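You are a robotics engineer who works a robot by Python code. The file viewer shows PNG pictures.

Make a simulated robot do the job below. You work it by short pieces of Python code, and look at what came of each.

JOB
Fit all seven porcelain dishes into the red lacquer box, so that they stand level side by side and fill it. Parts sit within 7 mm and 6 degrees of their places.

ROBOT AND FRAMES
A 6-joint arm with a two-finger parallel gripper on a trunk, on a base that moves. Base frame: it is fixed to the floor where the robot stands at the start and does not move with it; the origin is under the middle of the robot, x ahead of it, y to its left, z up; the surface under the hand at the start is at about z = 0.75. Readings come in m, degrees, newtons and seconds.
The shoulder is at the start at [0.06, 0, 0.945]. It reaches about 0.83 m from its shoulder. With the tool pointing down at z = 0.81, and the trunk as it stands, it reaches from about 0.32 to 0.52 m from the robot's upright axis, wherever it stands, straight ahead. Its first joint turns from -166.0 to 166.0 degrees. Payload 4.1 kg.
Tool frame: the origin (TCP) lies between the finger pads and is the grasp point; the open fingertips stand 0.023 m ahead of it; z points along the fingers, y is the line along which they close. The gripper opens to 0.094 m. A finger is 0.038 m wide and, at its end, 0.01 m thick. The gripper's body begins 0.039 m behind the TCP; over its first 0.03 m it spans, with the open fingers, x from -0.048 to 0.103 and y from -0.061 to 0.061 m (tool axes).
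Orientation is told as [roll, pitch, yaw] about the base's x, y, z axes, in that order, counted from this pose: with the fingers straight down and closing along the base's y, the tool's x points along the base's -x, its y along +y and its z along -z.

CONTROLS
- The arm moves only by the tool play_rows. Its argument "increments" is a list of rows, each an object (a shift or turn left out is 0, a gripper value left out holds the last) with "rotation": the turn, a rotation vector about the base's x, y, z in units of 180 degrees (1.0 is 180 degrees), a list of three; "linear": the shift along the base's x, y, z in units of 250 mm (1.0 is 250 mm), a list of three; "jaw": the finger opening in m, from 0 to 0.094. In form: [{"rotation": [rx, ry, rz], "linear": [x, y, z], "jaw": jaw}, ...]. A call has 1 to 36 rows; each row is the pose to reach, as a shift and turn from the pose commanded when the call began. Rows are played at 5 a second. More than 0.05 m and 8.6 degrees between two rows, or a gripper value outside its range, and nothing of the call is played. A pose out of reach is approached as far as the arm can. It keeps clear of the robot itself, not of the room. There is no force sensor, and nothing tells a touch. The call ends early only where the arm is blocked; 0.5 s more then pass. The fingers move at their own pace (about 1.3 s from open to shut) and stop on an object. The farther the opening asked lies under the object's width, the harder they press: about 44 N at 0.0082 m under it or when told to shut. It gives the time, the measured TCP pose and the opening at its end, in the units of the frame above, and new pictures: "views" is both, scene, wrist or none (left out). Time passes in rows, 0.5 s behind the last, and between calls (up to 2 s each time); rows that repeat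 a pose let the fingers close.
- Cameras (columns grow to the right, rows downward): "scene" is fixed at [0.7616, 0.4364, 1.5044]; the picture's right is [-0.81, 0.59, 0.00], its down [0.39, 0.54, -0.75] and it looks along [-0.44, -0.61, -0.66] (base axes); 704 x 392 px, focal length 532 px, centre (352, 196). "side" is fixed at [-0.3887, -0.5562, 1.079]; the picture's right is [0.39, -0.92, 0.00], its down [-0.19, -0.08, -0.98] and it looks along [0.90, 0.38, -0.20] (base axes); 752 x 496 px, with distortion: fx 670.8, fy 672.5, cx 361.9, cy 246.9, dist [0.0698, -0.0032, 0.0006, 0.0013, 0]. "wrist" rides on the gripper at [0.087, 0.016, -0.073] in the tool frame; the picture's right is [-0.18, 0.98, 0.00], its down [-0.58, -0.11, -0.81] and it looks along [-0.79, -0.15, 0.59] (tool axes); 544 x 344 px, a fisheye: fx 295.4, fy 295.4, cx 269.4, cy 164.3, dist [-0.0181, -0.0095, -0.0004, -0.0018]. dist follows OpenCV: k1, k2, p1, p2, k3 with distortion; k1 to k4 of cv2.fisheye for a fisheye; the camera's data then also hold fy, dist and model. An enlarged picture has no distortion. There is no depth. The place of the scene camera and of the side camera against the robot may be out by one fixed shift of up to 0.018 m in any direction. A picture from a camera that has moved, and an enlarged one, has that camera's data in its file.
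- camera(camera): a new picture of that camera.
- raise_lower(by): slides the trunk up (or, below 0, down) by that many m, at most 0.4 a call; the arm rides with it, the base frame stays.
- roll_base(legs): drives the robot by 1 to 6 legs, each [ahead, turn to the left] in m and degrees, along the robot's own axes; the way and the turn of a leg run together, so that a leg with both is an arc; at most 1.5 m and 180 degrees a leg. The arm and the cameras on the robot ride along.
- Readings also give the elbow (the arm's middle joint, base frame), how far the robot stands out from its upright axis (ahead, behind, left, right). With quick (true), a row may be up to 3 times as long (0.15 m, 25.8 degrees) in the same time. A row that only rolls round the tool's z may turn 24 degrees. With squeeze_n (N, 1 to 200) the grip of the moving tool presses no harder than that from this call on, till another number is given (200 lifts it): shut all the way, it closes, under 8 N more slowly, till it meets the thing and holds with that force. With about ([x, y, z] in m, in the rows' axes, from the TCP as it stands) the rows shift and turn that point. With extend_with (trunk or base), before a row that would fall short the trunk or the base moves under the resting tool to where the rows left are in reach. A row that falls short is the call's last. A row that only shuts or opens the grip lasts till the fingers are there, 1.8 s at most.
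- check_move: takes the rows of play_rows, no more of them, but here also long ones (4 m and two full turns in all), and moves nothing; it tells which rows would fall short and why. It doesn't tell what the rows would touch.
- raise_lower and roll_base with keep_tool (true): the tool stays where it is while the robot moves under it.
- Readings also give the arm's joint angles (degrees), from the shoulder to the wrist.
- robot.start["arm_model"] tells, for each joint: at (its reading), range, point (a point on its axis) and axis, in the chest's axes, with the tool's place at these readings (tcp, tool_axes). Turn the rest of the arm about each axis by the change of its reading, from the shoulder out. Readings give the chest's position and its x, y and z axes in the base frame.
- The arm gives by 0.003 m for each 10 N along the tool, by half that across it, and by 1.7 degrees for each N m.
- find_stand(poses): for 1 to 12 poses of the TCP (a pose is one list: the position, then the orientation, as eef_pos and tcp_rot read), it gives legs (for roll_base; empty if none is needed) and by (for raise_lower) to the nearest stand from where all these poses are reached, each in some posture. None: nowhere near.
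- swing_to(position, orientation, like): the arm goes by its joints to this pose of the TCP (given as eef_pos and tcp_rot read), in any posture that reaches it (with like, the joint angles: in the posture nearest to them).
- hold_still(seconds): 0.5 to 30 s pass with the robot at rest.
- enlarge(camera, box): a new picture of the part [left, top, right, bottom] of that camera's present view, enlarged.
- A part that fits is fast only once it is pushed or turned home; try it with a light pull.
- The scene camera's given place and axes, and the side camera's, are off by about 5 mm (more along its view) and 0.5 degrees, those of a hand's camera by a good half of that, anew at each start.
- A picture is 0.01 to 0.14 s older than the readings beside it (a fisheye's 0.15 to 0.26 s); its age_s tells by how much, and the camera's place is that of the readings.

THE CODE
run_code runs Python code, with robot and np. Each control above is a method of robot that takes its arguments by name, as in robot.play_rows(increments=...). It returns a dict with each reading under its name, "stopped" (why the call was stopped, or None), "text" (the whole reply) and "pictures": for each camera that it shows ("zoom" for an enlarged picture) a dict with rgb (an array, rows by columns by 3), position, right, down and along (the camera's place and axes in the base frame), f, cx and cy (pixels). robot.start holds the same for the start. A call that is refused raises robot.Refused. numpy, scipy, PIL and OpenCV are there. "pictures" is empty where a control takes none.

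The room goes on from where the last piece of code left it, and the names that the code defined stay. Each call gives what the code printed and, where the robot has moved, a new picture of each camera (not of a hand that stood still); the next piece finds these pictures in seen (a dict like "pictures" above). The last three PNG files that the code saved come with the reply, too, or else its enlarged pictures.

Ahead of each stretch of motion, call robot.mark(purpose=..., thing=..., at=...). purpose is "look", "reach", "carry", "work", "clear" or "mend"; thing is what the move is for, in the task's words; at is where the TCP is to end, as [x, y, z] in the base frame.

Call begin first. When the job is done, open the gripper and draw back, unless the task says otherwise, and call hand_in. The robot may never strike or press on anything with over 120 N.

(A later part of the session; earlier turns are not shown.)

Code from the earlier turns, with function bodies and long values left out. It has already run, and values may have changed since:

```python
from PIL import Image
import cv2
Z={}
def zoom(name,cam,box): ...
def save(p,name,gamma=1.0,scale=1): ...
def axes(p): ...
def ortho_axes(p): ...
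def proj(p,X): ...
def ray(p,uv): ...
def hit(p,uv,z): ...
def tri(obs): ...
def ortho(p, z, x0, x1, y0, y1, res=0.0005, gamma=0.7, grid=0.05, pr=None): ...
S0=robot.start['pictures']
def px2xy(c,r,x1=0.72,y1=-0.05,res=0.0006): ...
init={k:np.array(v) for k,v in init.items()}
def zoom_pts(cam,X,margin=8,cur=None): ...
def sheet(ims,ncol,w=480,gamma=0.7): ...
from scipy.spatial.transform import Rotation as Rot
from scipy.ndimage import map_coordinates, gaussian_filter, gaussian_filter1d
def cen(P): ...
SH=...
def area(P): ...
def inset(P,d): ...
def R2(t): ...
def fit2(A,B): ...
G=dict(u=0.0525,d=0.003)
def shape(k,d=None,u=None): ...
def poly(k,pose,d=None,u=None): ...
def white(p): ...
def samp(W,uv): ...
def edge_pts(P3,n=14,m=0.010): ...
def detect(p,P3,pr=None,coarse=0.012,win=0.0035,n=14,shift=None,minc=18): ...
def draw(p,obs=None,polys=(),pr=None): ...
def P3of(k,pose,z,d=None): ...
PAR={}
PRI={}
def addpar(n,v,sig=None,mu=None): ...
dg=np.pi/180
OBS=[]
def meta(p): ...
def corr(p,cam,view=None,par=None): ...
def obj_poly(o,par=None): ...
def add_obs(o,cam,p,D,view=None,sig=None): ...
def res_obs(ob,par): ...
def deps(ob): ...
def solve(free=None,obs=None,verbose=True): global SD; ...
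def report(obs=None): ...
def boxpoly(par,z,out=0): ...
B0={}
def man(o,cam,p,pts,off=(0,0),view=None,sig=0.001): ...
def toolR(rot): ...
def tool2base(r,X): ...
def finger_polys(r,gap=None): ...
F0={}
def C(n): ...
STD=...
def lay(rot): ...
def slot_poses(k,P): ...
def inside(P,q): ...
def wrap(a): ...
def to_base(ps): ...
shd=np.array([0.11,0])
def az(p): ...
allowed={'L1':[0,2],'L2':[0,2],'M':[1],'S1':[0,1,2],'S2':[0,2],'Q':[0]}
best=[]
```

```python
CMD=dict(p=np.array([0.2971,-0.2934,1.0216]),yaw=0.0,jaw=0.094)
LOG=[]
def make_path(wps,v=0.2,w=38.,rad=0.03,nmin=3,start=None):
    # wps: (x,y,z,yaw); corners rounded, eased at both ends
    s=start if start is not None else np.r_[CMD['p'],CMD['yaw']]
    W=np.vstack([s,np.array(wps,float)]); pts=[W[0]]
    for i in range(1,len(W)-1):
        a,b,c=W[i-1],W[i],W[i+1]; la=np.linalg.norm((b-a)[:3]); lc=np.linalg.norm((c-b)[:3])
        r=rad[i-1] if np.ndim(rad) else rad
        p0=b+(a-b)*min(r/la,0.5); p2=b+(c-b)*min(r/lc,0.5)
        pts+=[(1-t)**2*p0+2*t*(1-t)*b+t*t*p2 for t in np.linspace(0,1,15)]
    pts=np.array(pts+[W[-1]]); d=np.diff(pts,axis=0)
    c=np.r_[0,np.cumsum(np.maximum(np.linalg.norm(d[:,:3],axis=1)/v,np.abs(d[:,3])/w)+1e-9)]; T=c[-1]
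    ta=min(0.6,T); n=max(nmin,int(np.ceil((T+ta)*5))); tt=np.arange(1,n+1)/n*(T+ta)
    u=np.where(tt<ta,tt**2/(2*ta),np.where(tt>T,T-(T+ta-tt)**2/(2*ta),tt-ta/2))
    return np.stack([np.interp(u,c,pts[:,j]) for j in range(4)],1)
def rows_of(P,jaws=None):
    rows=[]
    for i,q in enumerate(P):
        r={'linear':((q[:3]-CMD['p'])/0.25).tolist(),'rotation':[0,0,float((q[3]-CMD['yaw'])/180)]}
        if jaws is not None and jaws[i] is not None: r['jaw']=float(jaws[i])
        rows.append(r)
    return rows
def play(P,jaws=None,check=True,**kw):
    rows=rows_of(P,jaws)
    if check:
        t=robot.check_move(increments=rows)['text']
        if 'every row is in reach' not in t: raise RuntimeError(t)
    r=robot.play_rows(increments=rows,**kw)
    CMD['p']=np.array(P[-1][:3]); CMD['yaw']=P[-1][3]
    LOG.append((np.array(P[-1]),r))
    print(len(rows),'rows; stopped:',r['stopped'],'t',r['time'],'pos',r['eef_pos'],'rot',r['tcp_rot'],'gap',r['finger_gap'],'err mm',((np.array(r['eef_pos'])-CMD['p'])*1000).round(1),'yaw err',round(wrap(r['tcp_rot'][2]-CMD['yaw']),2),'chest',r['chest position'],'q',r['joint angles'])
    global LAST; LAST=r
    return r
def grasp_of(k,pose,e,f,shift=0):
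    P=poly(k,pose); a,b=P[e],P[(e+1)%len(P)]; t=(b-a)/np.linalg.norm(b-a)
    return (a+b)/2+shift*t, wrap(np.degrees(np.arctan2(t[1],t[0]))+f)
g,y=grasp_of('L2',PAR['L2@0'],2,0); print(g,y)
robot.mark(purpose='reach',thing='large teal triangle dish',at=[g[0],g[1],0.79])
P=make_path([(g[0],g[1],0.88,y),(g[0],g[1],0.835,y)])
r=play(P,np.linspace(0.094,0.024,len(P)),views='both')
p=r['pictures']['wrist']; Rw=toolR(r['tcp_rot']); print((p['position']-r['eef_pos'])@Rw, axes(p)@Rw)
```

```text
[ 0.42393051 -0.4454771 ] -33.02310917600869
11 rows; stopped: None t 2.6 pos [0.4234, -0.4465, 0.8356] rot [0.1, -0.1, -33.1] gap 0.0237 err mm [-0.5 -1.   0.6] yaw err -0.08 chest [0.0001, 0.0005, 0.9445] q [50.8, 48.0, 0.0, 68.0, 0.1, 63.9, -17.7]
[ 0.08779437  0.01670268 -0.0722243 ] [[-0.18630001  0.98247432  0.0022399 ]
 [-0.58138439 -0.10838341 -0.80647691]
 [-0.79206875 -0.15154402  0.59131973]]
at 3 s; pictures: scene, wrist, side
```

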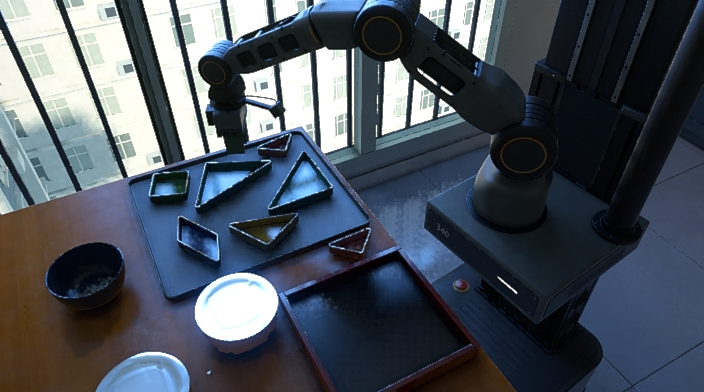

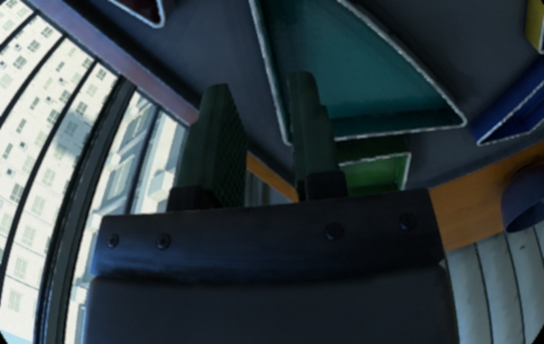

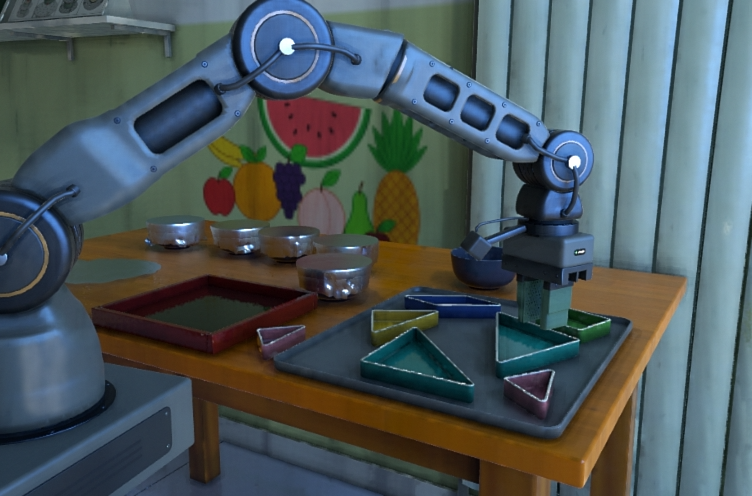

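```python
def cmd_r(): return {'eef_pos':CMD['p'].copy(),'tcp_rot':[0,0,CMD['yaw']],'finger_gap':LAST['finger_gap']}
def rel(p,r):
    Rw=toolR(r['tcp_rot']); return ((p['position']-r['eef_pos'])@Rw).round(4), (axes(p)@Rw).round(4)
print(rel(seen['wrist'],cmd_r())); print(rel(r['pictures']['wrist'],cmd_r())); print(rel(S0['wrist'],{'eef_pos':[0.297,-0.2933,1.0214],'tcp_rot':[0,0,0]}))
def look(cam,X,margin=8,view=None):
    p=corr(seen[cam],cam,view); uv=proj(p,X); H,W=p['rgb'].shape[:2]
    l,t=uv.min(0)-margin; r_,b=uv.max(0)+margin
    box=[int(max(0,l)),int(max(0,t)),int(min(W,r_)),int(min(H,b))]
    if box[2]-box[0]<12 or box[3]-box[1]<12: return None
    return robot.enlarge(camera=cam,box=box)['pictures']['zoom']
def wz(box): return robot.enlarge(camera='wrist',box=box)['pictures']['zoom']
W1=[wz([200,0,500,170]),wz([400,0,544,170]),wz([60,0,260,100])]
ims=[draw(corr(p,'wrist'),polys=[obj_poly(k+'@0') for k in init if np.all((obj_poly(k+'@0')-p['position'])@p['along']>0.01)]) for p in W1]
Image.fromarray(sheet(ims,3,w=544,gamma=0.6)).save('a.png')
hb=tool2base(LAST,[(x,y,z) for x in(-.025,.025) for y in(-.055,.055) for z in (-.065,.025)])
H1={c:look(c,hb,4) for c in('side','scene')}
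save(H1['side'],'b.png',0.6,2);save(H1['scene'],'c.png',0.5,2)
```

```text
(array([ 0.0878,  0.0155, -0.0727]), array([[-1.876e-01,  9.822e-01,  2.000e-04],
       [-5.798e-01, -1.106e-01, -8.073e-01],
       [-7.929e-01, -1.516e-01,  5.902e-01]]))
(array([ 0.0878,  0.0155, -0.0727]), array([[-1.876e-01,  9.822e-01,  2.000e-04],
       [-5.798e-01, -1.106e-01, -8.073e-01],
       [-7.929e-01, -1.516e-01,  5.902e-01]]))
(array([ 0.0873,  0.0165, -0.0741]), array([[-0.1833,  0.983 ,  0.0013],
       [-0.5821, -0.1076, -0.8059],
       [-0.7921, -0.1485,  0.592 ]]))
at 3 s; pictures: a.png, b.png, c.png
```

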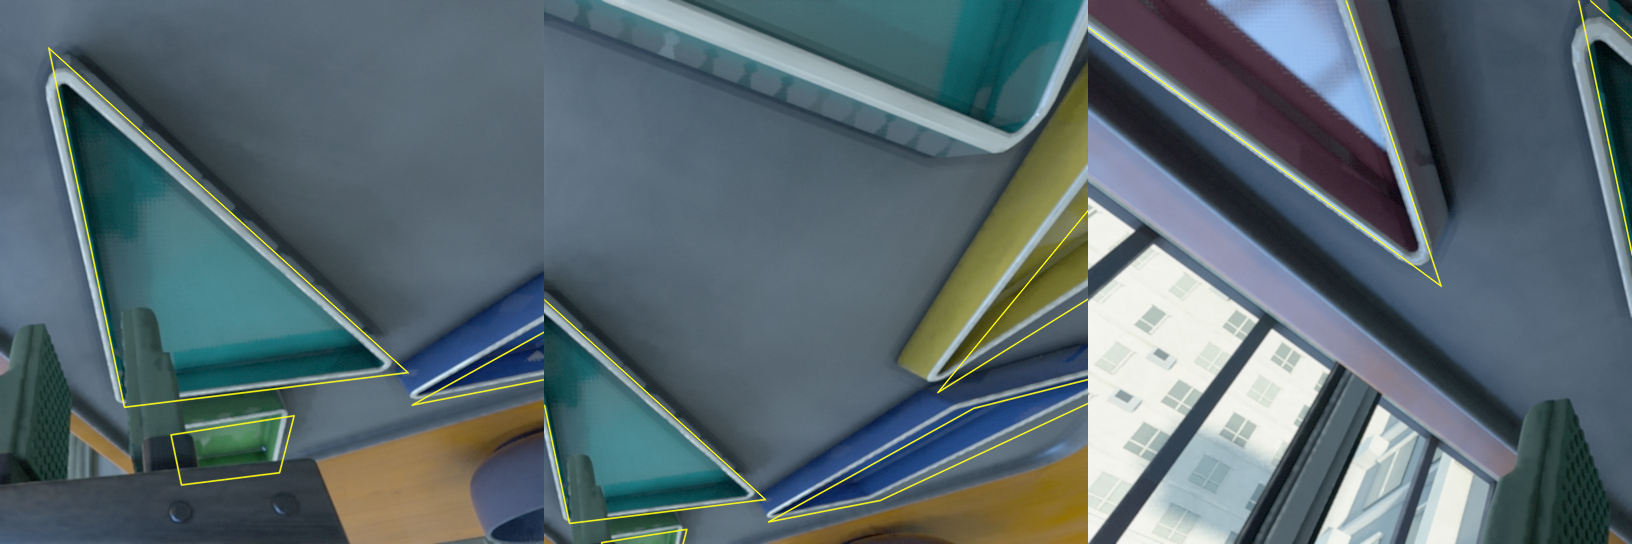

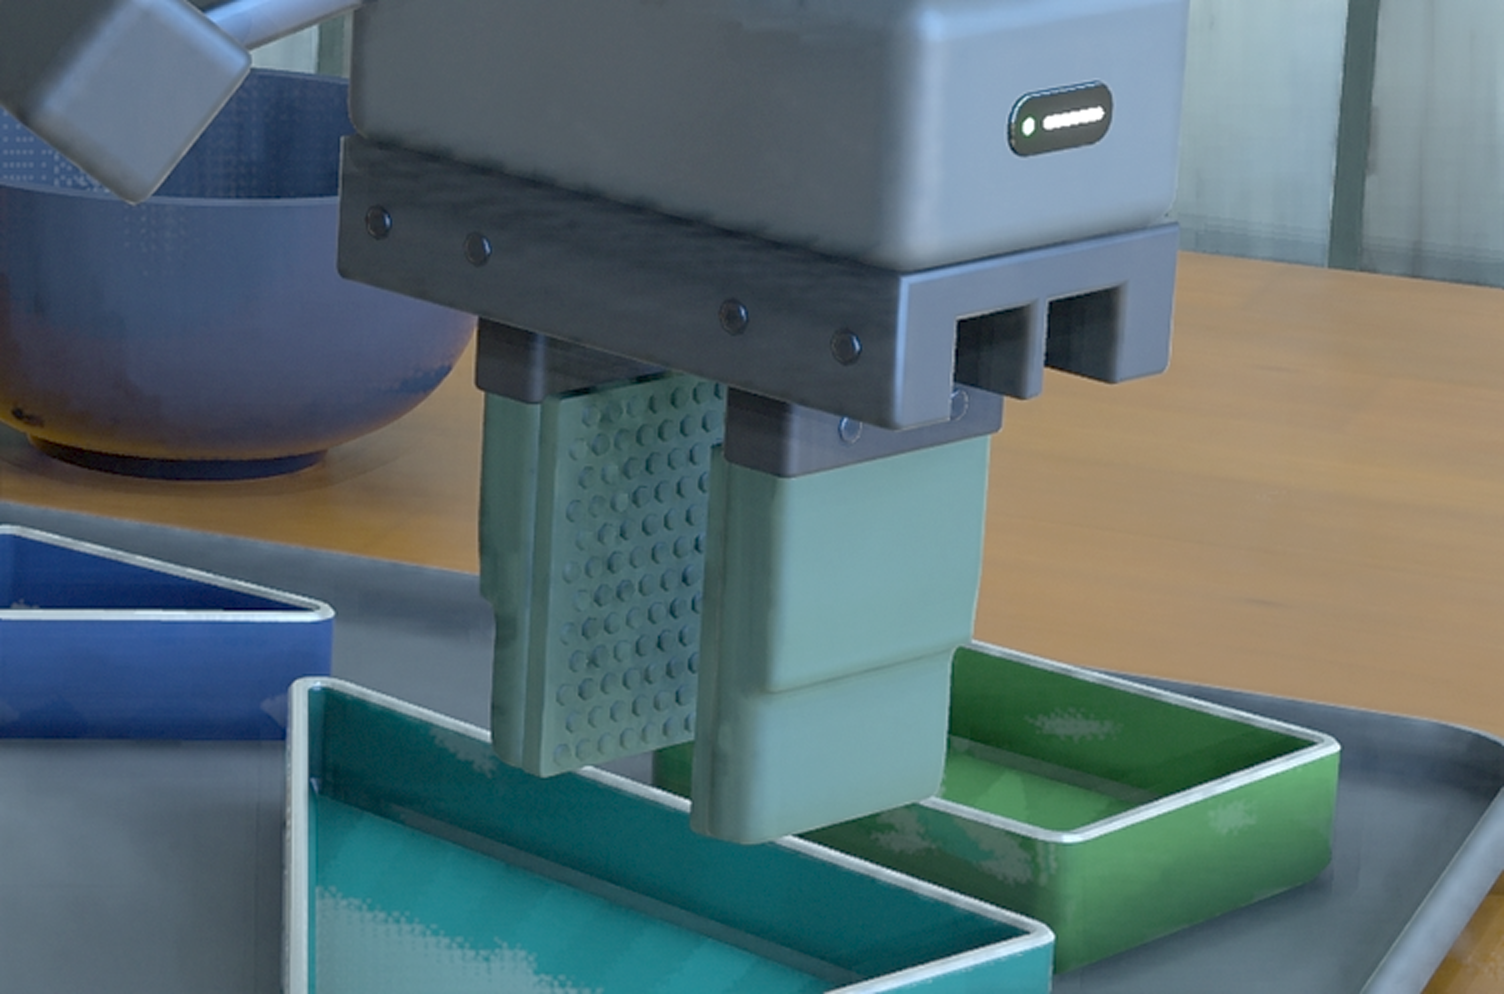

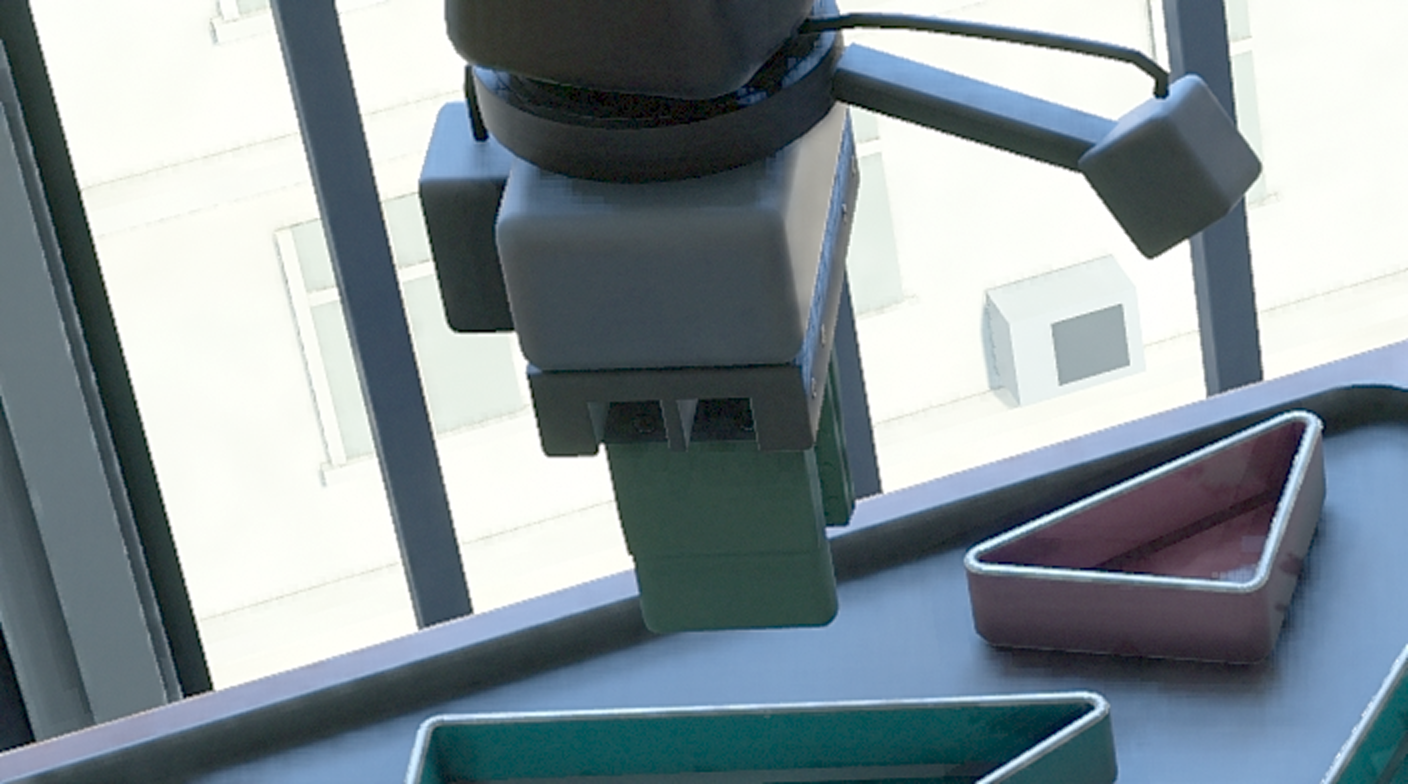

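```python
MP=np.array([0.0873,0.0162,-0.0732]); MA=ortho_axes({'right':[-0.185,0.9827,0],'down':[-0.581,-0.109,-0.8066],'along':[-0.7925,-0.150,0.591]})
VIEW={}
def Tof(v,par=None):
    t=(par or PAR)[v]; return t[:3],Rot.from_rotvec(t[3:]).as_matrix()@VIEW[v]['R0']
def new_view(v,r,pw,cmd,cmd_sig=(0.0005,0.08)):
    R0=toolR([0,0,cmd[3]]); VIEW[v]=dict(R0=R0,cmd=np.array(cmd),gap=r['finger_gap'])
    a=np.r_[r['eef_pos'],Rot.from_matrix(toolR(r['tcp_rot'])@R0.T).as_rotvec()]
    Rc=ortho_axes(pw).T@MA; 
    b=np.r_[pw['position']-R0@MP,Rot.from_matrix(Rc@R0.T).as_rotvec()]
    c=np.r_[cmd[:3],0,0,0]
    wa=1/np.array([0.0005]*3+[0.1*dg]*3)**2; wc=1/np.array([cmd_sig[0]]*3+[cmd_sig[1]*dg]*3)**2
    mu=(a*wa+b*wa+c*wc)/(2*wa+wc); addpar(v,mu,(2*wa+wc)**-0.5); VIEW[v].update(a=a,b=b,c=c)
    print(v,'reading-cmd',((a-c)*1000).round(1),'cam-cmd',((b-c)*1000).round(1))
def corr(p,cam,view=None,par=None):
    par=par or PAR; c=par['c_'+cam]; q=dict(p)
    if cam=='wrist' and view is not None:
        t,Rw=Tof(view,par); A=MA@Rw.T; pos=t+Rw@MP
    else: A=ortho_axes(p); pos=p['position']
    q['position']=pos+c[:3]@A
    q['right'],q['down'],q['along']=Rot.from_rotvec(c[3:]).as_matrix().T@A
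    return q
new_view('v0',robot.start,S0['wrist'],[0.2971,-0.2934,1.0216,0],(0.001,0.08))
new_view('v1',LAST,seen['wrist'],np.r_[CMD['p'],CMD['yaw']])
def detect(q,P3,win=0.003,step=0.005,m=0.009,minc=18,off=None):
    W=white(q); obs=[]; s=np.arange(-(win+0.0035),win+0.0035,0.0001); H_,W_=W.shape
    for i in range(len(P3)):
        a,b=P3[i],P3[(i+1)%len(P3)]; L=np.linalg.norm(b-a); t=(b-a)/L
        for l in np.linspace(m,L-m,min(16,max(4,int(L/step)))):
            X=a+l*t; d=X-q['position']
            if d@q['along']<0.02: continue
            n=np.cross(d,t); n/=np.linalg.norm(n)
            pf=np.mean([samp(W,proj(q,X+s[:,None]*n+e*t)) for e in (-.0006,0,.0006)],0)
            if np.isnan(pf).any(): continue
            pf=gaussian_filter1d(pf,1.5); j=np.argmax(np.where(np.abs(s)<win,pf,-1)); w=35
            lo=pf[max(0,j-w):j+1].min(); hi=pf[j:j+w+1].min()
            if pf[j]-max(lo,hi)<minc: continue
            def cross(dirn,base):
                th=(pf[j]+base)/2; k=j
                while 0<k<len(s)-1 and pf[k]>th: k+=dirn
                return s[k]-dirn*0.0001*np.clip((th-pf[k])/(pf[k-dirn]-pf[k]+1e-9),0,1)
            sa,sb=cross(-1,lo),cross(1,hi)
            if not 0.0009<sb-sa<0.0038: continue
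            obs.append((i,*proj(q,X+(sa+sb)/2*n),sb-sa))
    return np.array(obs).reshape(-1,4)
addpar('hb',[0.025,-0.049,0.021,0.038],0.01)
def pt_res(q,uv,X):
    d=ray(q,np.array(uv,float)); e=X-q['position']; e=e-(e*d).sum(-1,keepdims=True)*d
    return np.r_[e@q['right'],e@q['down']]
def add_bolts(cam,p,view,items,sig=0.0002):
    # items: (sign x, index -2,-1,1,2, u, v)
    def fn(q,par):
        h=par['hb']; t,Rw=Tof(view,par)
        X=np.array([[sx*h[0],np.sign(i)*h[1+abs(i)],h[1]] for sx,i,_,_ in items])@Rw.T+t
        return pt_res(q,[it[2:] for it in items],X)
    OBS.append(dict(o='bolts',cam=cam,p=meta(p),view=view,fn=fn,deps=['hb'],sig=sig))
add_bolts('wrist',Z['w_boltsL'],'v0',[(1,-2,137.5,274),(1,-1,426.5,252.5)],0.00015)
add_bolts('wrist',Z['w_boltsR'],'v0',[(1,1,617-544,283),(1,2,1001-544,255)],0.00015)
add_bolts('side',Z['side_hand'],'v0',[(1,2,442/2,453/2),(1,1,545/2,453.5/2),(1,-1,803/2,454/2),(1,-2,912/2,455/2)],0.0003)
add_bolts('side',H1['side'],'v1',[(1,2,377/2,221/2),(1,1,476/2,248/2),(1,-1,732/2,316/2),(1,-2,845/2,346/2)],0.0003)
add_bolts('scene',F0['scene',1],'v0',[(-1,1,(1177.5-752)*704/752,(612-497)*704/752),(-1,2,(1228.5-752)*704/752,(648-497)*704/752)],0.0004)
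add_bolts('scene',H1['scene'],'v1',[(1,2,815/2,387/2),(1,1,825/2,335/2),(1,-1,846/2,210/2)],0.0008)
def add_line(cam,p,view,items,sig=0.0003):
    # items: (point, direction in tool frame, u, v)
    def fn(q,par):
        t,Rw=Tof(view,par); a=np.array([i[0] for i in items])@Rw.T+t; e=np.array([i[1] for i in items],float)@Rw.T
        n=np.cross(ray(q,np.array([i[2:] for i in items],float)),e); n/=np.linalg.norm(n,axis=1,keepdims=True)
        return ((a-q['position'])*n).sum(1)
    OBS.append(dict(o='finger',cam=cam,p=meta(p),view=view,fn=fn,deps=[],sig=sig))
add_line('side',F0['side',0],'v0',[((0,.047,.0228),(1,0,0),450,384)])
add_line('side',H1['side'],'v1',[((0,.012,.0228),(1,0,0),620/2,761/2)])
solve(verbose=False)
for it in range(2):
    OBS[:]=[o for o in OBS if not(o['view']=='v1' and 'fn' not in o)]
    ims=[]
    for p,ks in zip(W1,(['L2'],['M','P'],['S1'])):
        q=corr(p,'wrist','v1'); Ds=[]
        for k in ks:
            D=detect(q,obj_poly(k+'@0'),win=0.004 if it==0 else 0.002); add_obs(k+'@0','wrist',p,D,'v1'); Ds.append(D)
        ims.append(draw(q,np.vstack(Ds),[obj_poly(k+'@0') for k in ks]))
    solve(verbose=bool(it))
report(OBS[-14:])
Image.fromarray(sheet(ims,3,w=544,gamma=0.6)).save('a.png')
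```

```text
v0 reading-cmd [ 0.2 -0.1  0.3  1.7  1.7 -0. ] cam-cmd [-0.1  0.4  0.7 -0.6  1.3  1.9]
v1 reading-cmd [-0.5 -1.   0.6  0.5 -2.4 -1.3] cam-cmd [-0.8 -0.3 -0.5 -0.6 -0.9 -2.4]
c_scene [  4.5  10.6 -16.   -7.    0.9   6. ] +- [2.6 1.8 2.3 1.5 2.3 1.8]
c_side [-5.8  4.5 -7.9 -4.1 -3.  -0.1] +- [1.8 0.6 1.6 0.6 2.3 0.7]
c_wrist [ 1.9 -0.1 -3.6 -0.   0.1  3.9] +- [0.2 0.4 0.4 1.2 1.8 1.6]
u [55.2] +- [0.2]
d [2.3] +- [0.1]
z_tray [772.9] +- [0.5]
z_table [769.] +- [0.5]
L1@0 [ 348.5 -307.9  643.4] +- [0.5 0.4 3. ]
L2@0 [  471.9  -417.5 -2934.3] +- [0.5 0.4 2.5]
M@0 [ 479.2 -234.2 -405.2] +- [0.6 0.5 3.5]
S1@0 [ 322.  -455.1   34.1] +- [0.4 0.4 4.5]
S2@0 [ 361.5 -104.  -132.4] +- [0.8 0.6 5.7]
Q@0 [  578.5  -468.4 -2064.4] +- [0.7 0.6 6.1]
P@0 [ 595.9 -284.6 1950.4] +- [0.7 0.7 3.3]
v0 [ 2.9690e+02 -2.9310e+02  1.0216e+03 -2.0000e-01  9.0000e-01  6.0000e-01] +- [0.3 0.3 0.3 0.8 0.8 0.8]
box [ 439.6   62.2 -144.7] +- [1.2 1.  3.5]
bh [111.2 111.3] +- [0.5 0.5]
bt [9.6] +- [0.5]
z_box [776.2] +- [0.6]
z_floor [757.2] +- [0.8]
z_tab [749.9] +- [0.7]
v1 [ 4.237e+02 -4.460e+02  8.354e+02  4.000e-01 -1.300e+00 -1.200e+00] +- [0.3 0.3 0.3 0.8 0.8 0.8]
hb [ 26.4 -49.   21.7  39.6] +- [0.4 0.4 0.1 0.2]
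box_in side  0.20 | box_foot side  0.01 | bolts wrist v0 0.02 | bolts wrist v0 0.12 | bolts side v0 0.06 | bolts side v1 1.19 | bolts scene v0 0.44 | bolts scene v1 1.22 | finger side v0 0.01 | finger side v1 2.57 | L2@0 wrist v1 0.06 | M@0 wrist v1 0.12 | P@0 wrist v1 0.07 | S1@0 wrist v1 0.05
at 3 s; pictures: a.png
```

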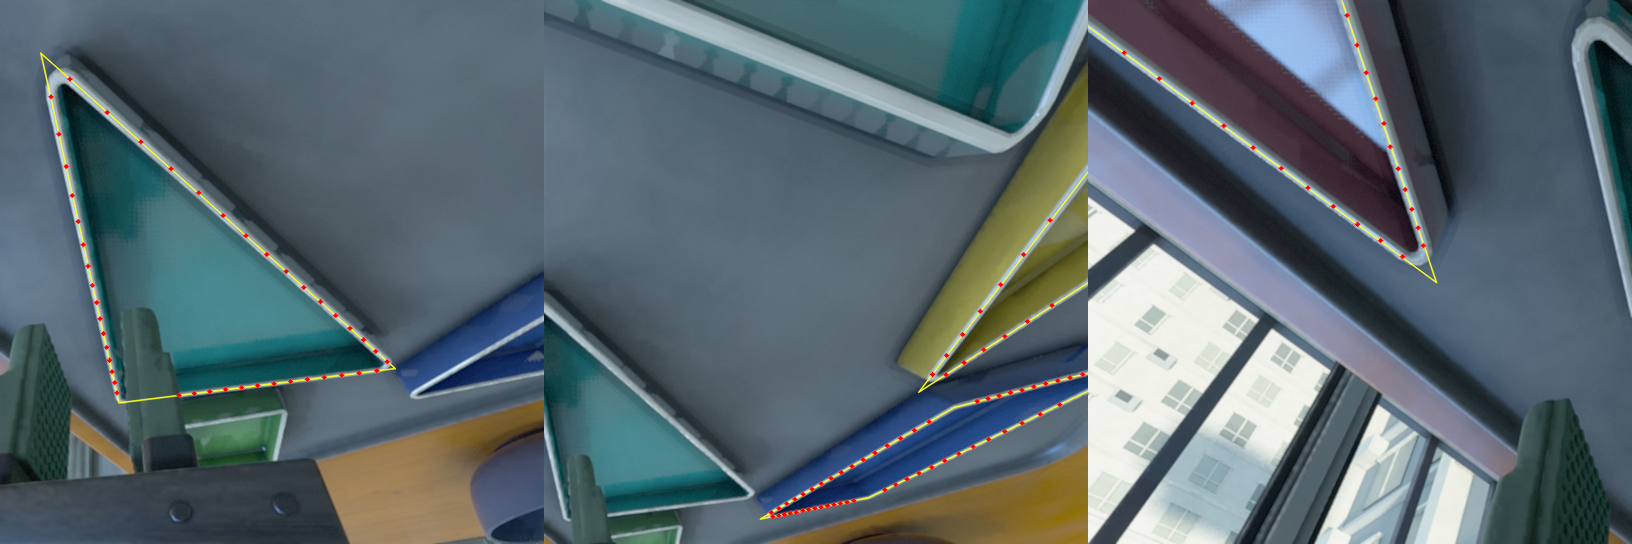

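```python
def solve(free=None,obs=None,verbose=True,iters=15):
    obs=OBS if obs is None else obs
    names=[n for n in PAR if free is None or n in free]
    ix={};i=0
    for n in names: ix[n]=slice(i,i+len(PAR[n])); i+=len(PAR[n])
    N=i
    for it in range(iters):
        H=np.eye(N)*1e-3; g=np.zeros(N)
        for n in names:
            if n in PRI:
                mu,sg=PRI[n]; j=np.arange(N)[ix[n]]; H[j,j]+=1/sg**2; g[j]+=(PAR[n]-mu)/sg**2
        for ob in obs:
            dp=[n for n in dict.fromkeys(deps(ob)) if n in ix]
            if not dp: continue
            r=res_obs(ob,PAR); J=[];cols=[]
            for n in dp:
                for j in range(len(PAR[n])):
                    PAR[n][j]+=1e-6; J.append((res_obs(ob,PAR)-r)/1e-6); PAR[n][j]-=1e-6; cols.append(ix[n].start+j)
            J=np.array(J).T; sc=ob['sig']*(0.7 if it>2 else 5)
            w=np.ones(len(r))/ob['sig']**2 if ob.get('o') in('bolts','finger') else 1/(1+(r/sc)**2)/ob['sig']**2
            H[np.ix_(cols,cols)]+=J.T@(J*w[:,None]); g[cols]+=J.T@(w*r)
        dx=-np.linalg.solve(H,g)
        for n in names: PAR[n]+=dx[ix[n]]
        if it>4 and np.abs(dx).max()<3e-5: break
    C_=np.sqrt(np.diag(np.linalg.inv(H)))
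    G['u']=PAR['u'][0];G['d']=PAR['d'][0]
    global SD; SD={n:C_[ix[n]] for n in names}
    if verbose:
        for n in names:
            if verbose is True or n in verbose: print(n,((PAR[n]-(VIEW[n]['c'] if n in VIEW else 0))*1000).round(1),'+-',(SD[n]*1000).round(1))
np.set_printoptions(suppress=True,linewidth=200)
solve()
for o in OBS:
    if 'fn' in o: print(o['o'],o['cam'],o['view'],(res_obs(o,PAR)*1000).round(2))
report()
r1=LAST
Image.fromarray(sheet([draw(corr(H1[c],c),polys=finger_polys({'eef_pos':PAR['v1'][:3],'tcp_rot':[0,0,CMD['yaw']],'finger_gap':0.024})+[obj_poly('L2@0')]) for c in ('side','scene')],2,w=752,gamma=0.6)).save('a.png')
```

```text
c_scene [  2.7   7.4 -12.4  -8.2   2.1   5.2] +- [2.4 1.4 2.2 1.3 2.1 1.7]
c_side [-5.1  3.3 -3.4 -4.1 -3.4 -0.5] +- [1.7 0.5 1.5 0.5 2.2 0.6]
c_wrist [ 1.6 -0.4 -3.2 -2.6  2.4  5.9] +- [0.2 0.3 0.4 1.1 1.8 1.4]
u [54.8] +- [0.2]
d [2.2] +- [0.1]
z_tray [774.9] +- [0.4]
z_table [771.1] +- [0.4]
L1@0 [ 348.5 -307.9  644. ] +- [0.4 0.3 2.9]
L2@0 [  471.4  -416.8 -2934.2] +- [0.5 0.4 2.5]
M@0 [ 478.5 -234.5 -405. ] +- [0.6 0.5 3.5]
S1@0 [ 322.3 -454.1   36.3] +- [0.4 0.4 4.8]
S2@0 [ 361.3 -105.2 -130.7] +- [0.7 0.6 5.8]
Q@0 [  577.5  -467.3 -2063.8] +- [0.7 0.6 6.1]
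P@0 [ 594.7 -284.6 1950.8] +- [0.7 0.7 3.2]
v0 [-0.1 -0.1  0.4 -1.9  2.5  0.7] +- [0.3 0.3 0.3 0.7 0.8 0.8]
box [ 438.9   60.2 -144.3] +- [1.1 1.  3.4]
bh [110.8 110.8] +- [0.4 0.4]
bt [9.5] +- [0.4]
z_box [778.3] +- [0.5]
z_floor [759.2] +- [0.7]
z_tab [752.1] +- [0.6]
v1 [-0.3 -0.3  0.1  1.5 -4.1 -1.6] +- [0.3 0.3 0.3 0.8 0.8 0.8]
hb [ 26.8 -48.8  21.6  39.3] +- [0.3 0.3 0.1 0.2]
bolts wrist v0 [ 0.01  0.04  0.07 -0.  ]
bolts wrist v0 [ 0.    0.01 -0.24 -0.34]
bolts side v0 [ 0.04 -0.03  0.03  0.11  0.14  0.08  0.05 -0.08]
bolts side v1 [ 0.27  0.23  0.22  0.07 -0.39 -0.46 -0.39 -0.4 ]
bolts scene v0 [-0.03 -0.11 -0.03 -0.13]
bolts scene v1 [ 0.16 -0.04 -0.1  -1.1  -1.1  -0.43]
finger side v0 [-0.48]
finger side v1 [0.53]
L1@0 scene  0.15 | L1@0 side  0.12 | L1@0 wrist v0 0.07 | L2@0 scene  0.03 | L2@0 side  0.04 | L2@0 wrist v0 0.05 | M@0 scene  0.16 | M@0 side  0.06 | M@0 wrist v0 0.09 | S1@0 scene  0.10 | S1@0 side  0.12 | S1@0 wrist v0 0.08 | S2@0 scene  0.07 | S2@0 side  0.09 | S2@0 wrist v0 0.04 | Q@0 scene  0.04 | Q@0 side  0.03 | Q@0 wrist v0 0.07 | P@0 scene  0.07 | P@0 side  0.04 | P@0 wrist v0 0.05 | box_in scene  0.17 | box_out scene  0.10 | box_in scene  0.12 | box_out scene  0.37 | box_in scene  0.18 | box_out scene  0.12 | box_foot scene  0.05 | box_in side  0.27 | box_out side  0.17 | box_foot side  0.10 | box_in side  0.23 | box_foot side  0.24 | box_out side  0.12 | box_in side  0.22 | box_floor side  0.05 | box_in side  0.24 | box_foot side  0.02 | bolts wrist v0 0.02 | bolts wrist v0 0.12 | bolts side v0 0.06 | bolts side v1 0.33 | bolts scene v0 0.07 | bolts scene v1 0.29 | finger side v0 0.48 | finger side v1 0.53 | L2@0 wrist v1 0.19 | M@0 wrist v1 0.76 | P@0 wrist v1 0.16 | S1@0 wrist v1 0.93
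at 3 s; pictures: a.png
```

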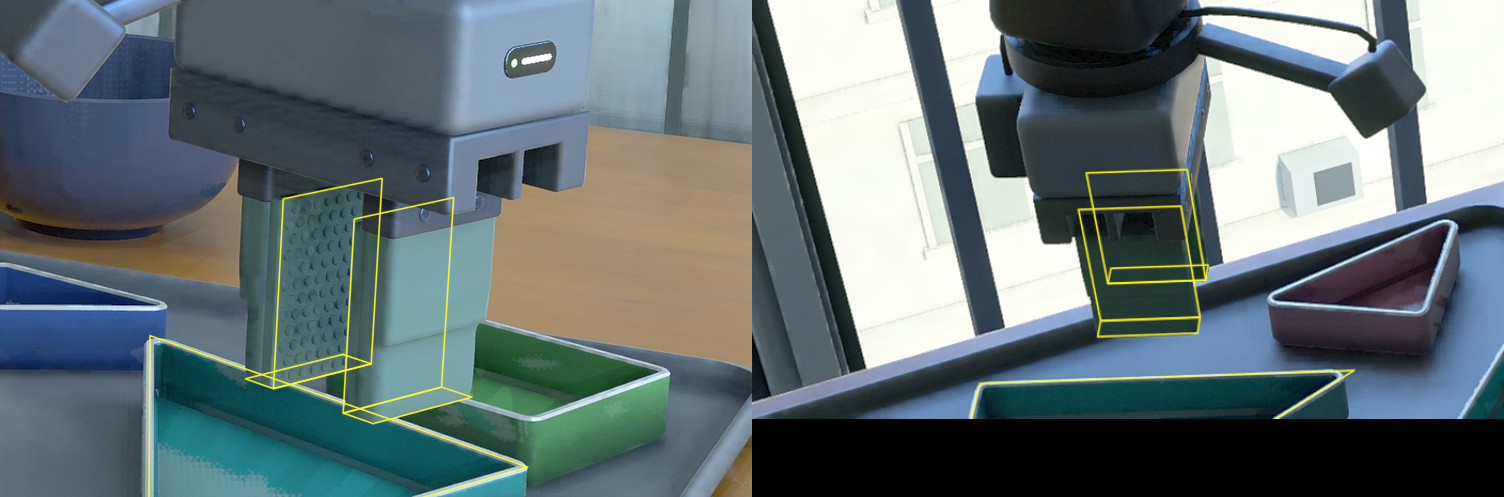

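```python
for c in ('scene','side','wrist'): addpar('k_'+c,[0,0,0],[0.01,0.005,0.005])
_corr=corr
def corr(p,cam,view=None,par=None):
    par=par or PAR; q=_corr(p,cam,view,par); k=par['k_'+cam]
    q['cx']=p['cx']+k[1]*p['f']; q['cy']=p['cy']+k[2]*p['f']; q['f']=p['f']*(1+k[0])
    if 'fy' in p: q['fy']=p['fy']*(1+k[0])
    return q
_deps=deps
def deps(ob): return _deps(ob)+['k_'+ob['cam']]
solve()
for o in OBS:
    if 'fn' in o: print(o['o'],o['cam'],o['view'],(res_obs(o,PAR)*1000).round(2))
report()
```

```text
c_scene [  5.    5.5 -10.4  -5.8   4.1   7. ] +- [2.8 1.7 6.9 4.1 4.  1.7]
c_side [-6.3  2.3  0.9 -6.5 -3.1 -0.4] +- [2.  0.7 3.7 4.  3.3 0.8]
c_wrist [ 1.9 -0.1 -2.6 -4.1  5.7  5.6] +- [0.2 0.4 0.5 2.4 1.9 1.5]
u [54.6] +- [0.3]
d [2.2] +- [0.1]
z_tray [775.] +- [0.4]
z_table [771.2] +- [0.5]
L1@0 [ 348.9 -308.5  642.9] +- [0.5 0.4 3.1]
L2@0 [  471.3  -417.4 -2935.7] +- [0.5 0.4 2.6]
M@0 [ 478.3 -235.4 -407.3] +- [0.6 0.6 3.6]
S1@0 [ 322.9 -454.3   34.5] +- [0.4 0.5 4.8]
S2@0 [ 361.4 -105.8 -131.9] +- [0.7 0.7 5.9]
Q@0 [  577.   -468.1 -2065.8] +- [0.8 0.7 6.2]
P@0 [ 594.2 -285.7 1950.6] +- [0.8 0.7 3.3]
v0 [-0.1  0.   0.3 -1.   2.4  1. ] +- [0.3 0.3 0.3 0.8 0.8 0.8]
box [ 438.7   59.1 -145.3] +- [1.1 1.3 3.5]
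bh [110.5 110.6] +- [0.5 0.5]
bt [9.5] +- [0.4]
z_box [778.3] +- [0.5]
z_floor [759.2] +- [0.7]
z_tab [752.1] +- [0.7]
v1 [-0.3 -0.3  0.1  1.  -3.6 -1.8] +- [0.3 0.3 0.3 0.8 0.8 0.8]
hb [ 26.4 -48.8  21.5  39.1] +- [0.4 0.3 0.1 0.2]
k_scene [-0.4  4.7 -4.1] +- [6.7 3.6 3.8]
k_side [-4.7 -1.7  1.4] +- [4.8 3.2 3.7]
k_wrist [0.5 7.1 2.3] +- [2.4 1.7 2.3]
bolts wrist v0 [-0.05  0.02  0.11  0.03]
bolts wrist v0 [-0.01 -0.04 -0.24 -0.34]
bolts side v0 [-0.03 -0.11 -0.08  0.01  0.1   0.06  0.07 -0.04]
bolts side v1 [ 0.25  0.23  0.22  0.08 -0.33 -0.41 -0.35 -0.36]
bolts scene v0 [ 0.01 -0.09  0.03 -0.1 ]
bolts scene v1 [-0.21 -0.39 -0.4  -0.89 -0.9  -0.26]
finger side v0 [-0.47]
finger side v1 [0.53]
L1@0 scene  0.14 | L1@0 side  0.12 | L1@0 wrist v0 0.08 | L2@0 scene  0.06 | L2@0 side  0.08 | L2@0 wrist v0 0.05 | M@0 scene  0.06 | M@0 side  0.06 | M@0 wrist v0 0.09 | S1@0 scene  0.09 | S1@0 side  0.06 | S1@0 wrist v0 0.08 | S2@0 scene  0.13 | S2@0 side  0.12 | S2@0 wrist v0 0.08 | Q@0 scene  0.05 | Q@0 side  0.06 | Q@0 wrist v0 0.08 | P@0 scene  0.09 | P@0 side  0.04 | P@0 wrist v0 0.07 | box_in scene  0.09 | box_out scene  0.24 | box_in scene  0.13 | box_out scene  0.30 | box_in scene  0.12 | box_out scene  0.25 | box_foot scene  0.09 | box_in side  0.36 | box_out side  0.14 | box_foot side  0.12 | box_in side  0.13 | box_foot side  0.17 | box_out side  0.15 | box_in side  0.16 | box_floor side  0.06 | box_in side  0.26 | box_foot side  0.09 | bolts wrist v0 0.04 | bolts wrist v0 0.14 | bolts side v0 0.07 | bolts side v1 0.29 | bolts scene v0 0.06 | bolts scene v1 0.39 | finger side v0 0.47 | finger side v1 0.53 | L2@0 wrist v1 0.13 | M@0 wrist v1 0.46 | P@0 wrist v1 0.11 | S1@0 wrist v1 0.58
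at 3 s; pictures: none, as the robot has not moved
```

```python
for c in ('scene','side','wrist'): addpar('k_'+c,[0,0,0],[0.0003,0.0003,0.0003])
keep={v:PRI[v] for v in ('v0','v1')}
for v in keep: PRI[v]=(keep[v][0],np.array([0.002]*3+[0.4*dg]*3))
solve()
for o in OBS:
    if 'fn' in o: print(o['o'],o['cam'],o['view'],(res_obs(o,PAR)*1000).round(2))
report()
def fk(r):
    m=robot.start['arm_model']; q=np.array(r['joint angles'])-np.array(m['at']); T=np.eye(4)
    for j in range(7):
        a=np.array(m['axis'][j],float)
        if np.linalg.norm(a)<.5: continue
        a/=np.linalg.norm(a); Rj=Rot.from_rotvec(a*q[j]*dg).as_matrix(); pj=np.array(m['point'][j]); Tj=np.eye(4); Tj[:3,:3]=Rj; Tj[:3,3]=pj-Rj@pj; T=T@Tj
    Ca=np.array(r['chest axes']).T
    return Ca@(T[:3,:3]@m['tcp']+T[:3,3])+r['chest position'], Rot.from_matrix(Ca@T[:3,:3]).as_euler('xyz',degrees=True)
print(fk(LAST),CMD)
```

```text
c_scene [ 4.1  5.2 -1.2 -8.4 -0.8  4.4] +- [4.  2.2 7.  1.3 3.2 2.7]
c_side [-2.6  3.1  3.9 -4.1 -4.6 -1.3] +- [3.4 1.5 5.3 0.6 3.9 1. ]
c_wrist [ 1.5 -0.4 -1.9 -3.1  3.3  1.5] +- [0.3 0.4 0.9 3.5 3.2 2.1]
u [54.3] +- [0.4]
d [2.2] +- [0.1]
z_tray [776.5] +- [1.7]
z_table [772.6] +- [1.7]
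L1@0 [ 348.7 -309.   645.8] +- [1.5 1.5 4.4]
L2@0 [  470.6  -416.7 -2932.3] +- [1.7 1.5 4.1]
M@0 [ 477.2 -236.1 -403.3] +- [1.7 1.7 4.9]
S1@0 [ 323.1 -453.9   37.7] +- [1.5 1.6 5.9]
S2@0 [ 361.  -108.4 -130. ] +- [1.8 2.2 6.7]
Q@0 [  575.8  -466.5 -2061.7] +- [2.1 1.8 6.9]
P@0 [ 592.3 -285.6 1955.1] +- [2.1 1.8 4.7]
v0 [ 0.7 -0.9 -0.4 -0.8  3.3 -1. ] +- [1.5 1.5 1.5 2.1 3.7 3.9]
box [ 437.3   55.6 -142.5] +- [2.2 3.1 4.7]
bh [109.7 109.7] +- [0.8 0.8]
bt [9.5] +- [0.4]
z_box [779.7] +- [1.7]
z_floor [760.9] +- [1.9]
z_tab [753.8] +- [1.8]
v1 [ -1.1   0.3   1.1   1.  -10.6  -1.5] +- [1.5 1.5 1.5 2.9 3.3 4. ]
hb [ 26.  -48.3  21.4  39. ] +- [0.4 0.5 0.2 0.3]
k_scene [ 0.  0. -0.] +- [0.3 0.3 0.3]
k_side [ 0. -0. -0.] +- [0.3 0.3 0.3]
k_wrist [ 0.   0.1 -0. ] +- [0.3 0.3 0.3]
bolts wrist v0 [ 0.    0.06 -0.02 -0.02]
bolts wrist v0 [ 0.01 -0.01 -0.09 -0.11]
bolts side v0 [-0.05 -0.12 -0.05  0.06  0.03 -0.    0.03 -0.07]
bolts side v1 [ 0.16  0.15  0.18  0.06 -0.28 -0.27 -0.03  0.04]
bolts scene v0 [ 0.04 -0.07 -0.02 -0.11]
bolts scene v1 [ 0.32  0.17  0.25 -1.05 -1.04 -0.35]
finger side v0 [-0.35]
finger side v1 [0.39]
L1@0 scene  0.11 | L1@0 side  0.06 | L1@0 wrist v0 0.07 | L2@0 scene  0.05 | L2@0 side  0.04 | L2@0 wrist v0 0.03 | M@0 scene  0.10 | M@0 side  0.05 | M@0 wrist v0 0.09 | S1@0 scene  0.08 | S1@0 side  0.03 | S1@0 wrist v0 0.12 | S2@0 scene  0.07 | S2@0 side  0.08 | S2@0 wrist v0 0.06 | Q@0 scene  0.10 | Q@0 side  0.03 | Q@0 wrist v0 0.08 | P@0 scene  0.10 | P@0 side  0.03 | P@0 wrist v0 0.06 | box_in scene  0.17 | box_out scene  0.15 | box_in scene  0.07 | box_out scene  0.34 | box_in scene  0.17 | box_out scene  0.16 | box_foot scene  0.08 | box_in side  0.28 | box_out side  0.15 | box_foot side  0.10 | box_in side  0.18 | box_foot side  0.22 | box_out side  0.11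 | box_in side  0.17 | box_floor side  0.03 | box_in side  0.28 | box_foot side  0.03 | bolts wrist v0 0.02 | bolts wrist v0 0.05 | bolts side v0 0.05 | bolts side v1 0.16 | bolts scene v0 0.05 | bolts scene v1 0.33 | finger side v0 0.35 | finger side v1 0.39 | L2@0 wrist v1 0.14 | M@0 wrist v1 0.89 | P@0 wrist v1 0.25 | S1@0 wrist v1 0.93
(array([ 0.42390422, -0.44505989,  0.83441802]), array([  0.06404233,  -0.1360041 , -33.14743743])) {'p': array([ 0.42393051, -0.4454771 ,  0.835     ]), 'yaw': np.float64(-33.02310917600869), 'jaw': 0.094}
at 3 s; pictures: none, as the robot has not moved
```

```python
old=seen['wrist'] if 'wrist' in seen else r['pictures']['wrist']
c1=robot.camera(camera='wrist'); print(c1['text'][:300], c1['pictures']['wrist']['age_s'], c1['pictures']['wrist']['position'], r['pictures']['wrist']['position'])
a=wz([200,0,500,170])
def shiftof(a,b): return cv2.phaseCorrelate(a['rgb'].mean(2).astype(np.float32)[:300],b['rgb'].mean(2).astype(np.float32)[:300])
print(shiftof(a,W1[0]), np.abs(a['rgb'].astype(int)-W1[0]['rgb']).mean())
h=robot.hold_still(seconds=0.5); print(h['text'])
b=wz([200,0,500,170]); print(shiftof(b,W1[0]), np.abs(b['rgb'].astype(int)-W1[0]['rgb']).mean(), b['position'])
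```

```text
taken 0.242 [ 0.3588 -0.3846  0.9077] [ 0.3588 -0.3846  0.9077]
((0.0024049813407600595, -0.014642554158797338), 1.0198362523538096) 3.894559409241638
time: 3.1
eef_pos: [0.4235, -0.4464, 0.836]
tcp_rot: [0.1, -0.1, -33.1]
finger_gap: 0.0237
joint angles: [50.8, 47.9, 0.0, 68.0, 0.1, 63.9, -17.8]
elbow: [0.2246, -0.2007, 1.1286]
trunk travel left (down, up): [-0.375, 0.215]
robot x, y, heading: [0.0018, -0.0001, -0.0]
stands out: [0.476, 0.255, 0.268, 0.501]
chest position: [0.0001, 0.0005, 0.9445]
chest axes: [[1.0, 0.0, 0.0], [0.0, 1.0, 0.0001], [0.0, -0.0001, 1.0]]
((0.5551569727091419, -0.7014795666810016), 0.7007489271517153) 4.718109095660323 [ 0.3588 -0.3846  0.908 ]
at 3 s; pictures: scene, wrist, side, 075_zoom.png, 077_zoom.png
```

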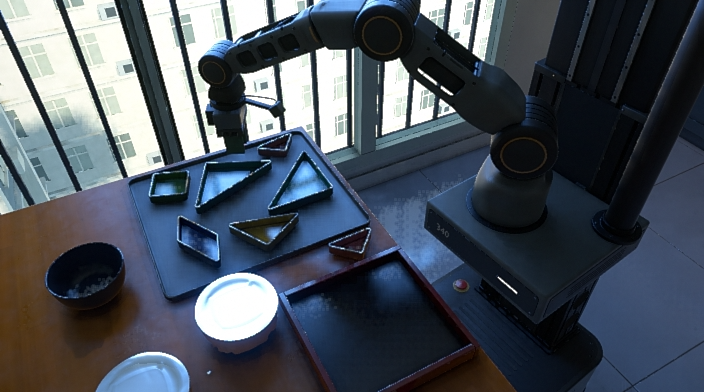

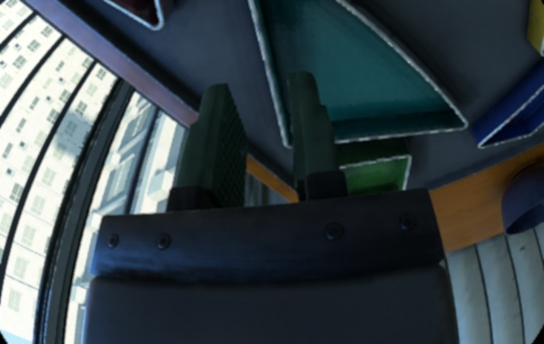

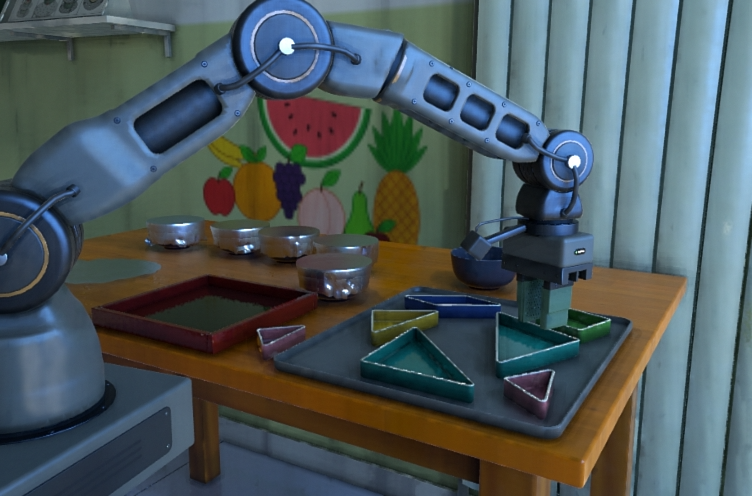

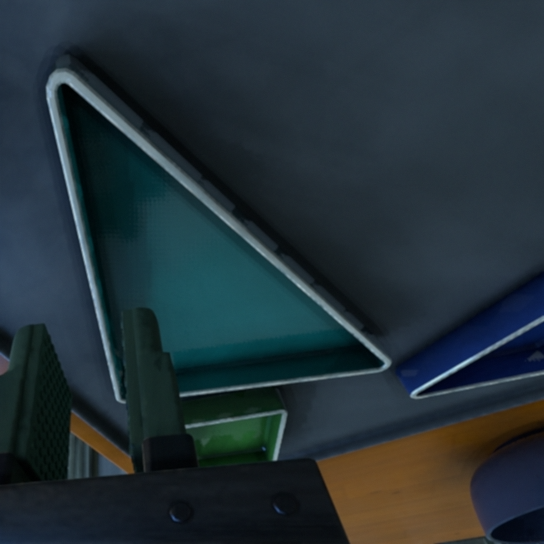

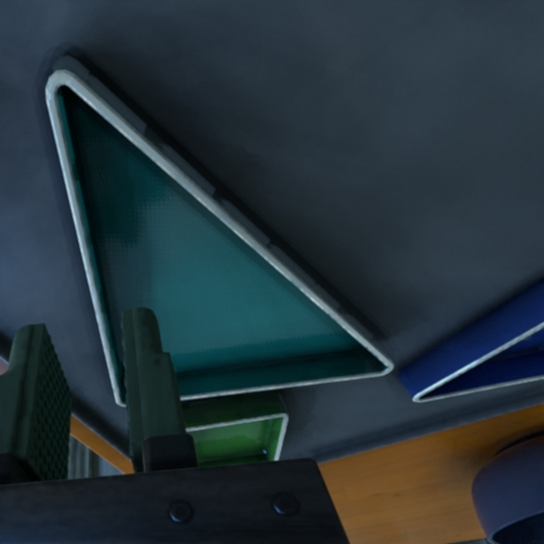

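```python
LAST=h
PRI['v0']=keep['v0']
new_view('v1',h,seen['wrist'],np.r_[CMD['p'],CMD['yaw']])
W1=[b,wz([400,0,544,170]),wz([60,0,260,100])]
OBS[:]=[o for o in OBS if not(o['view']=='v1' and 'fn' not in o)]
solve(verbose=False)
for it in range(2):
    OBS[:]=[o for o in OBS if not(o['view']=='v1' and 'fn' not in o)]
    ims=[]
    for p,ks in zip(W1,(['L2'],['M','P'],['S1'])):
        q=corr(p,'wrist','v1'); Ds=[]
        for k in ks:
            D=detect(q,obj_poly(k+'@0'),win=0.003 if it==0 else 0.002); add_obs(k+'@0','wrist',p,D,'v1'); Ds.append(D)
        ims.append(draw(q,np.vstack(Ds),[obj_poly(k+'@0') for k in ks]))
    solve(verbose=bool(it))
for o in OBS:
    if 'fn' in o: print(o['o'],o['cam'],o['view'],(res_obs(o,PAR)*1000).round(2))
report(OBS[-4:])
Image.fromarray(sheet(ims,3,w=544,gamma=0.6)).save('a.png')
```

```text
v1 reading-cmd [-0.4 -0.9  1.   0.5 -2.4 -1.3] cam-cmd [-0.8 -0.3 -0.2 -1.3 -1.4 -1.9]
c_scene [ 3.1  6.8 -9.2 -7.8  1.2  5.4] +- [2.3 1.4 2.2 1.3 2.1 1.6]
c_side [-5.4  3.3 -2.  -3.8 -2.5 -1. ] +- [1.7 0.5 1.5 0.6 2.2 0.6]
c_wrist [ 1.8 -0.6 -3.  -1.6 -0.1  2.6] +- [0.2 0.3 0.4 1.1 1.7 1.4]
u [54.9] +- [0.2]
d [2.3] +- [0.1]
z_tray [775.8] +- [0.4]
z_table [771.8] +- [0.4]
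L1@0 [ 348.1 -308.6  643.7] +- [0.4 0.3 2.9]
L2@0 [  470.8  -417.2 -2934.5] +- [0.5 0.4 2.4]
M@0 [ 477.8 -235.3 -404.1] +- [0.6 0.5 3.4]
S1@0 [ 322.  -454.5   33.8] +- [0.4 0.4 4.4]
S2@0 [ 360.9 -106.5 -131.6] +- [0.7 0.6 5.7]
Q@0 [  576.8  -467.7 -2063.6] +- [0.6 0.6 6. ]
P@0 [ 593.8 -285.3 1952. ] +- [0.7 0.7 3.2]
v0 [ 0.1 -0.1  0.6  0.   0.7  0.4] +- [0.3 0.3 0.3 0.7 0.8 0.8]
box [ 438.3   58.5 -144.5] +- [1.1 1.  3.4]
bh [110.5 110.5] +- [0.4 0.4]
bt [9.5] +- [0.4]
z_box [778.9] +- [0.5]
z_floor [760.] +- [0.7]
z_tab [752.8] +- [0.6]
v1 [-0.4 -0.2  0.2  0.4 -1.3 -1. ] +- [0.3 0.3 0.3 0.8 0.8 0.8]
hb [ 26.7 -48.6  21.6  39.3] +- [0.3 0.3 0.1 0.2]
k_scene [-0. -0. -0.] +- [0.3 0.3 0.3]
k_side [ 0.  0. -0.] +- [0.3 0.3 0.3]
k_wrist [-0.  0. -0.] +- [0.3 0.3 0.3]
bolts wrist v0 [0.02 0.01 0.05 0.04]
bolts wrist v0 [-0.04 -0.03 -0.04 -0.07]
bolts side v0 [-0.11 -0.16  0.    0.12 -0.01 -0.03  0.04 -0.05]
bolts side v1 [-0.02 -0.03  0.06 -0.05  0.09 -0.02 -0.03 -0.08]
bolts scene v0 [-0.02 -0.08  0.05 -0.07]
bolts scene v1 [-0.04 -0.24 -0.3  -0.12 -0.17  0.34]
finger side v0 [-0.14]
finger side v1 [0.16]
L2@0 wrist v1 0.06 | M@0 wrist v1 0.07 | P@0 wrist v1 0.08 | S1@0 wrist v1 0.07
at 3 s; pictures: a.png
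```

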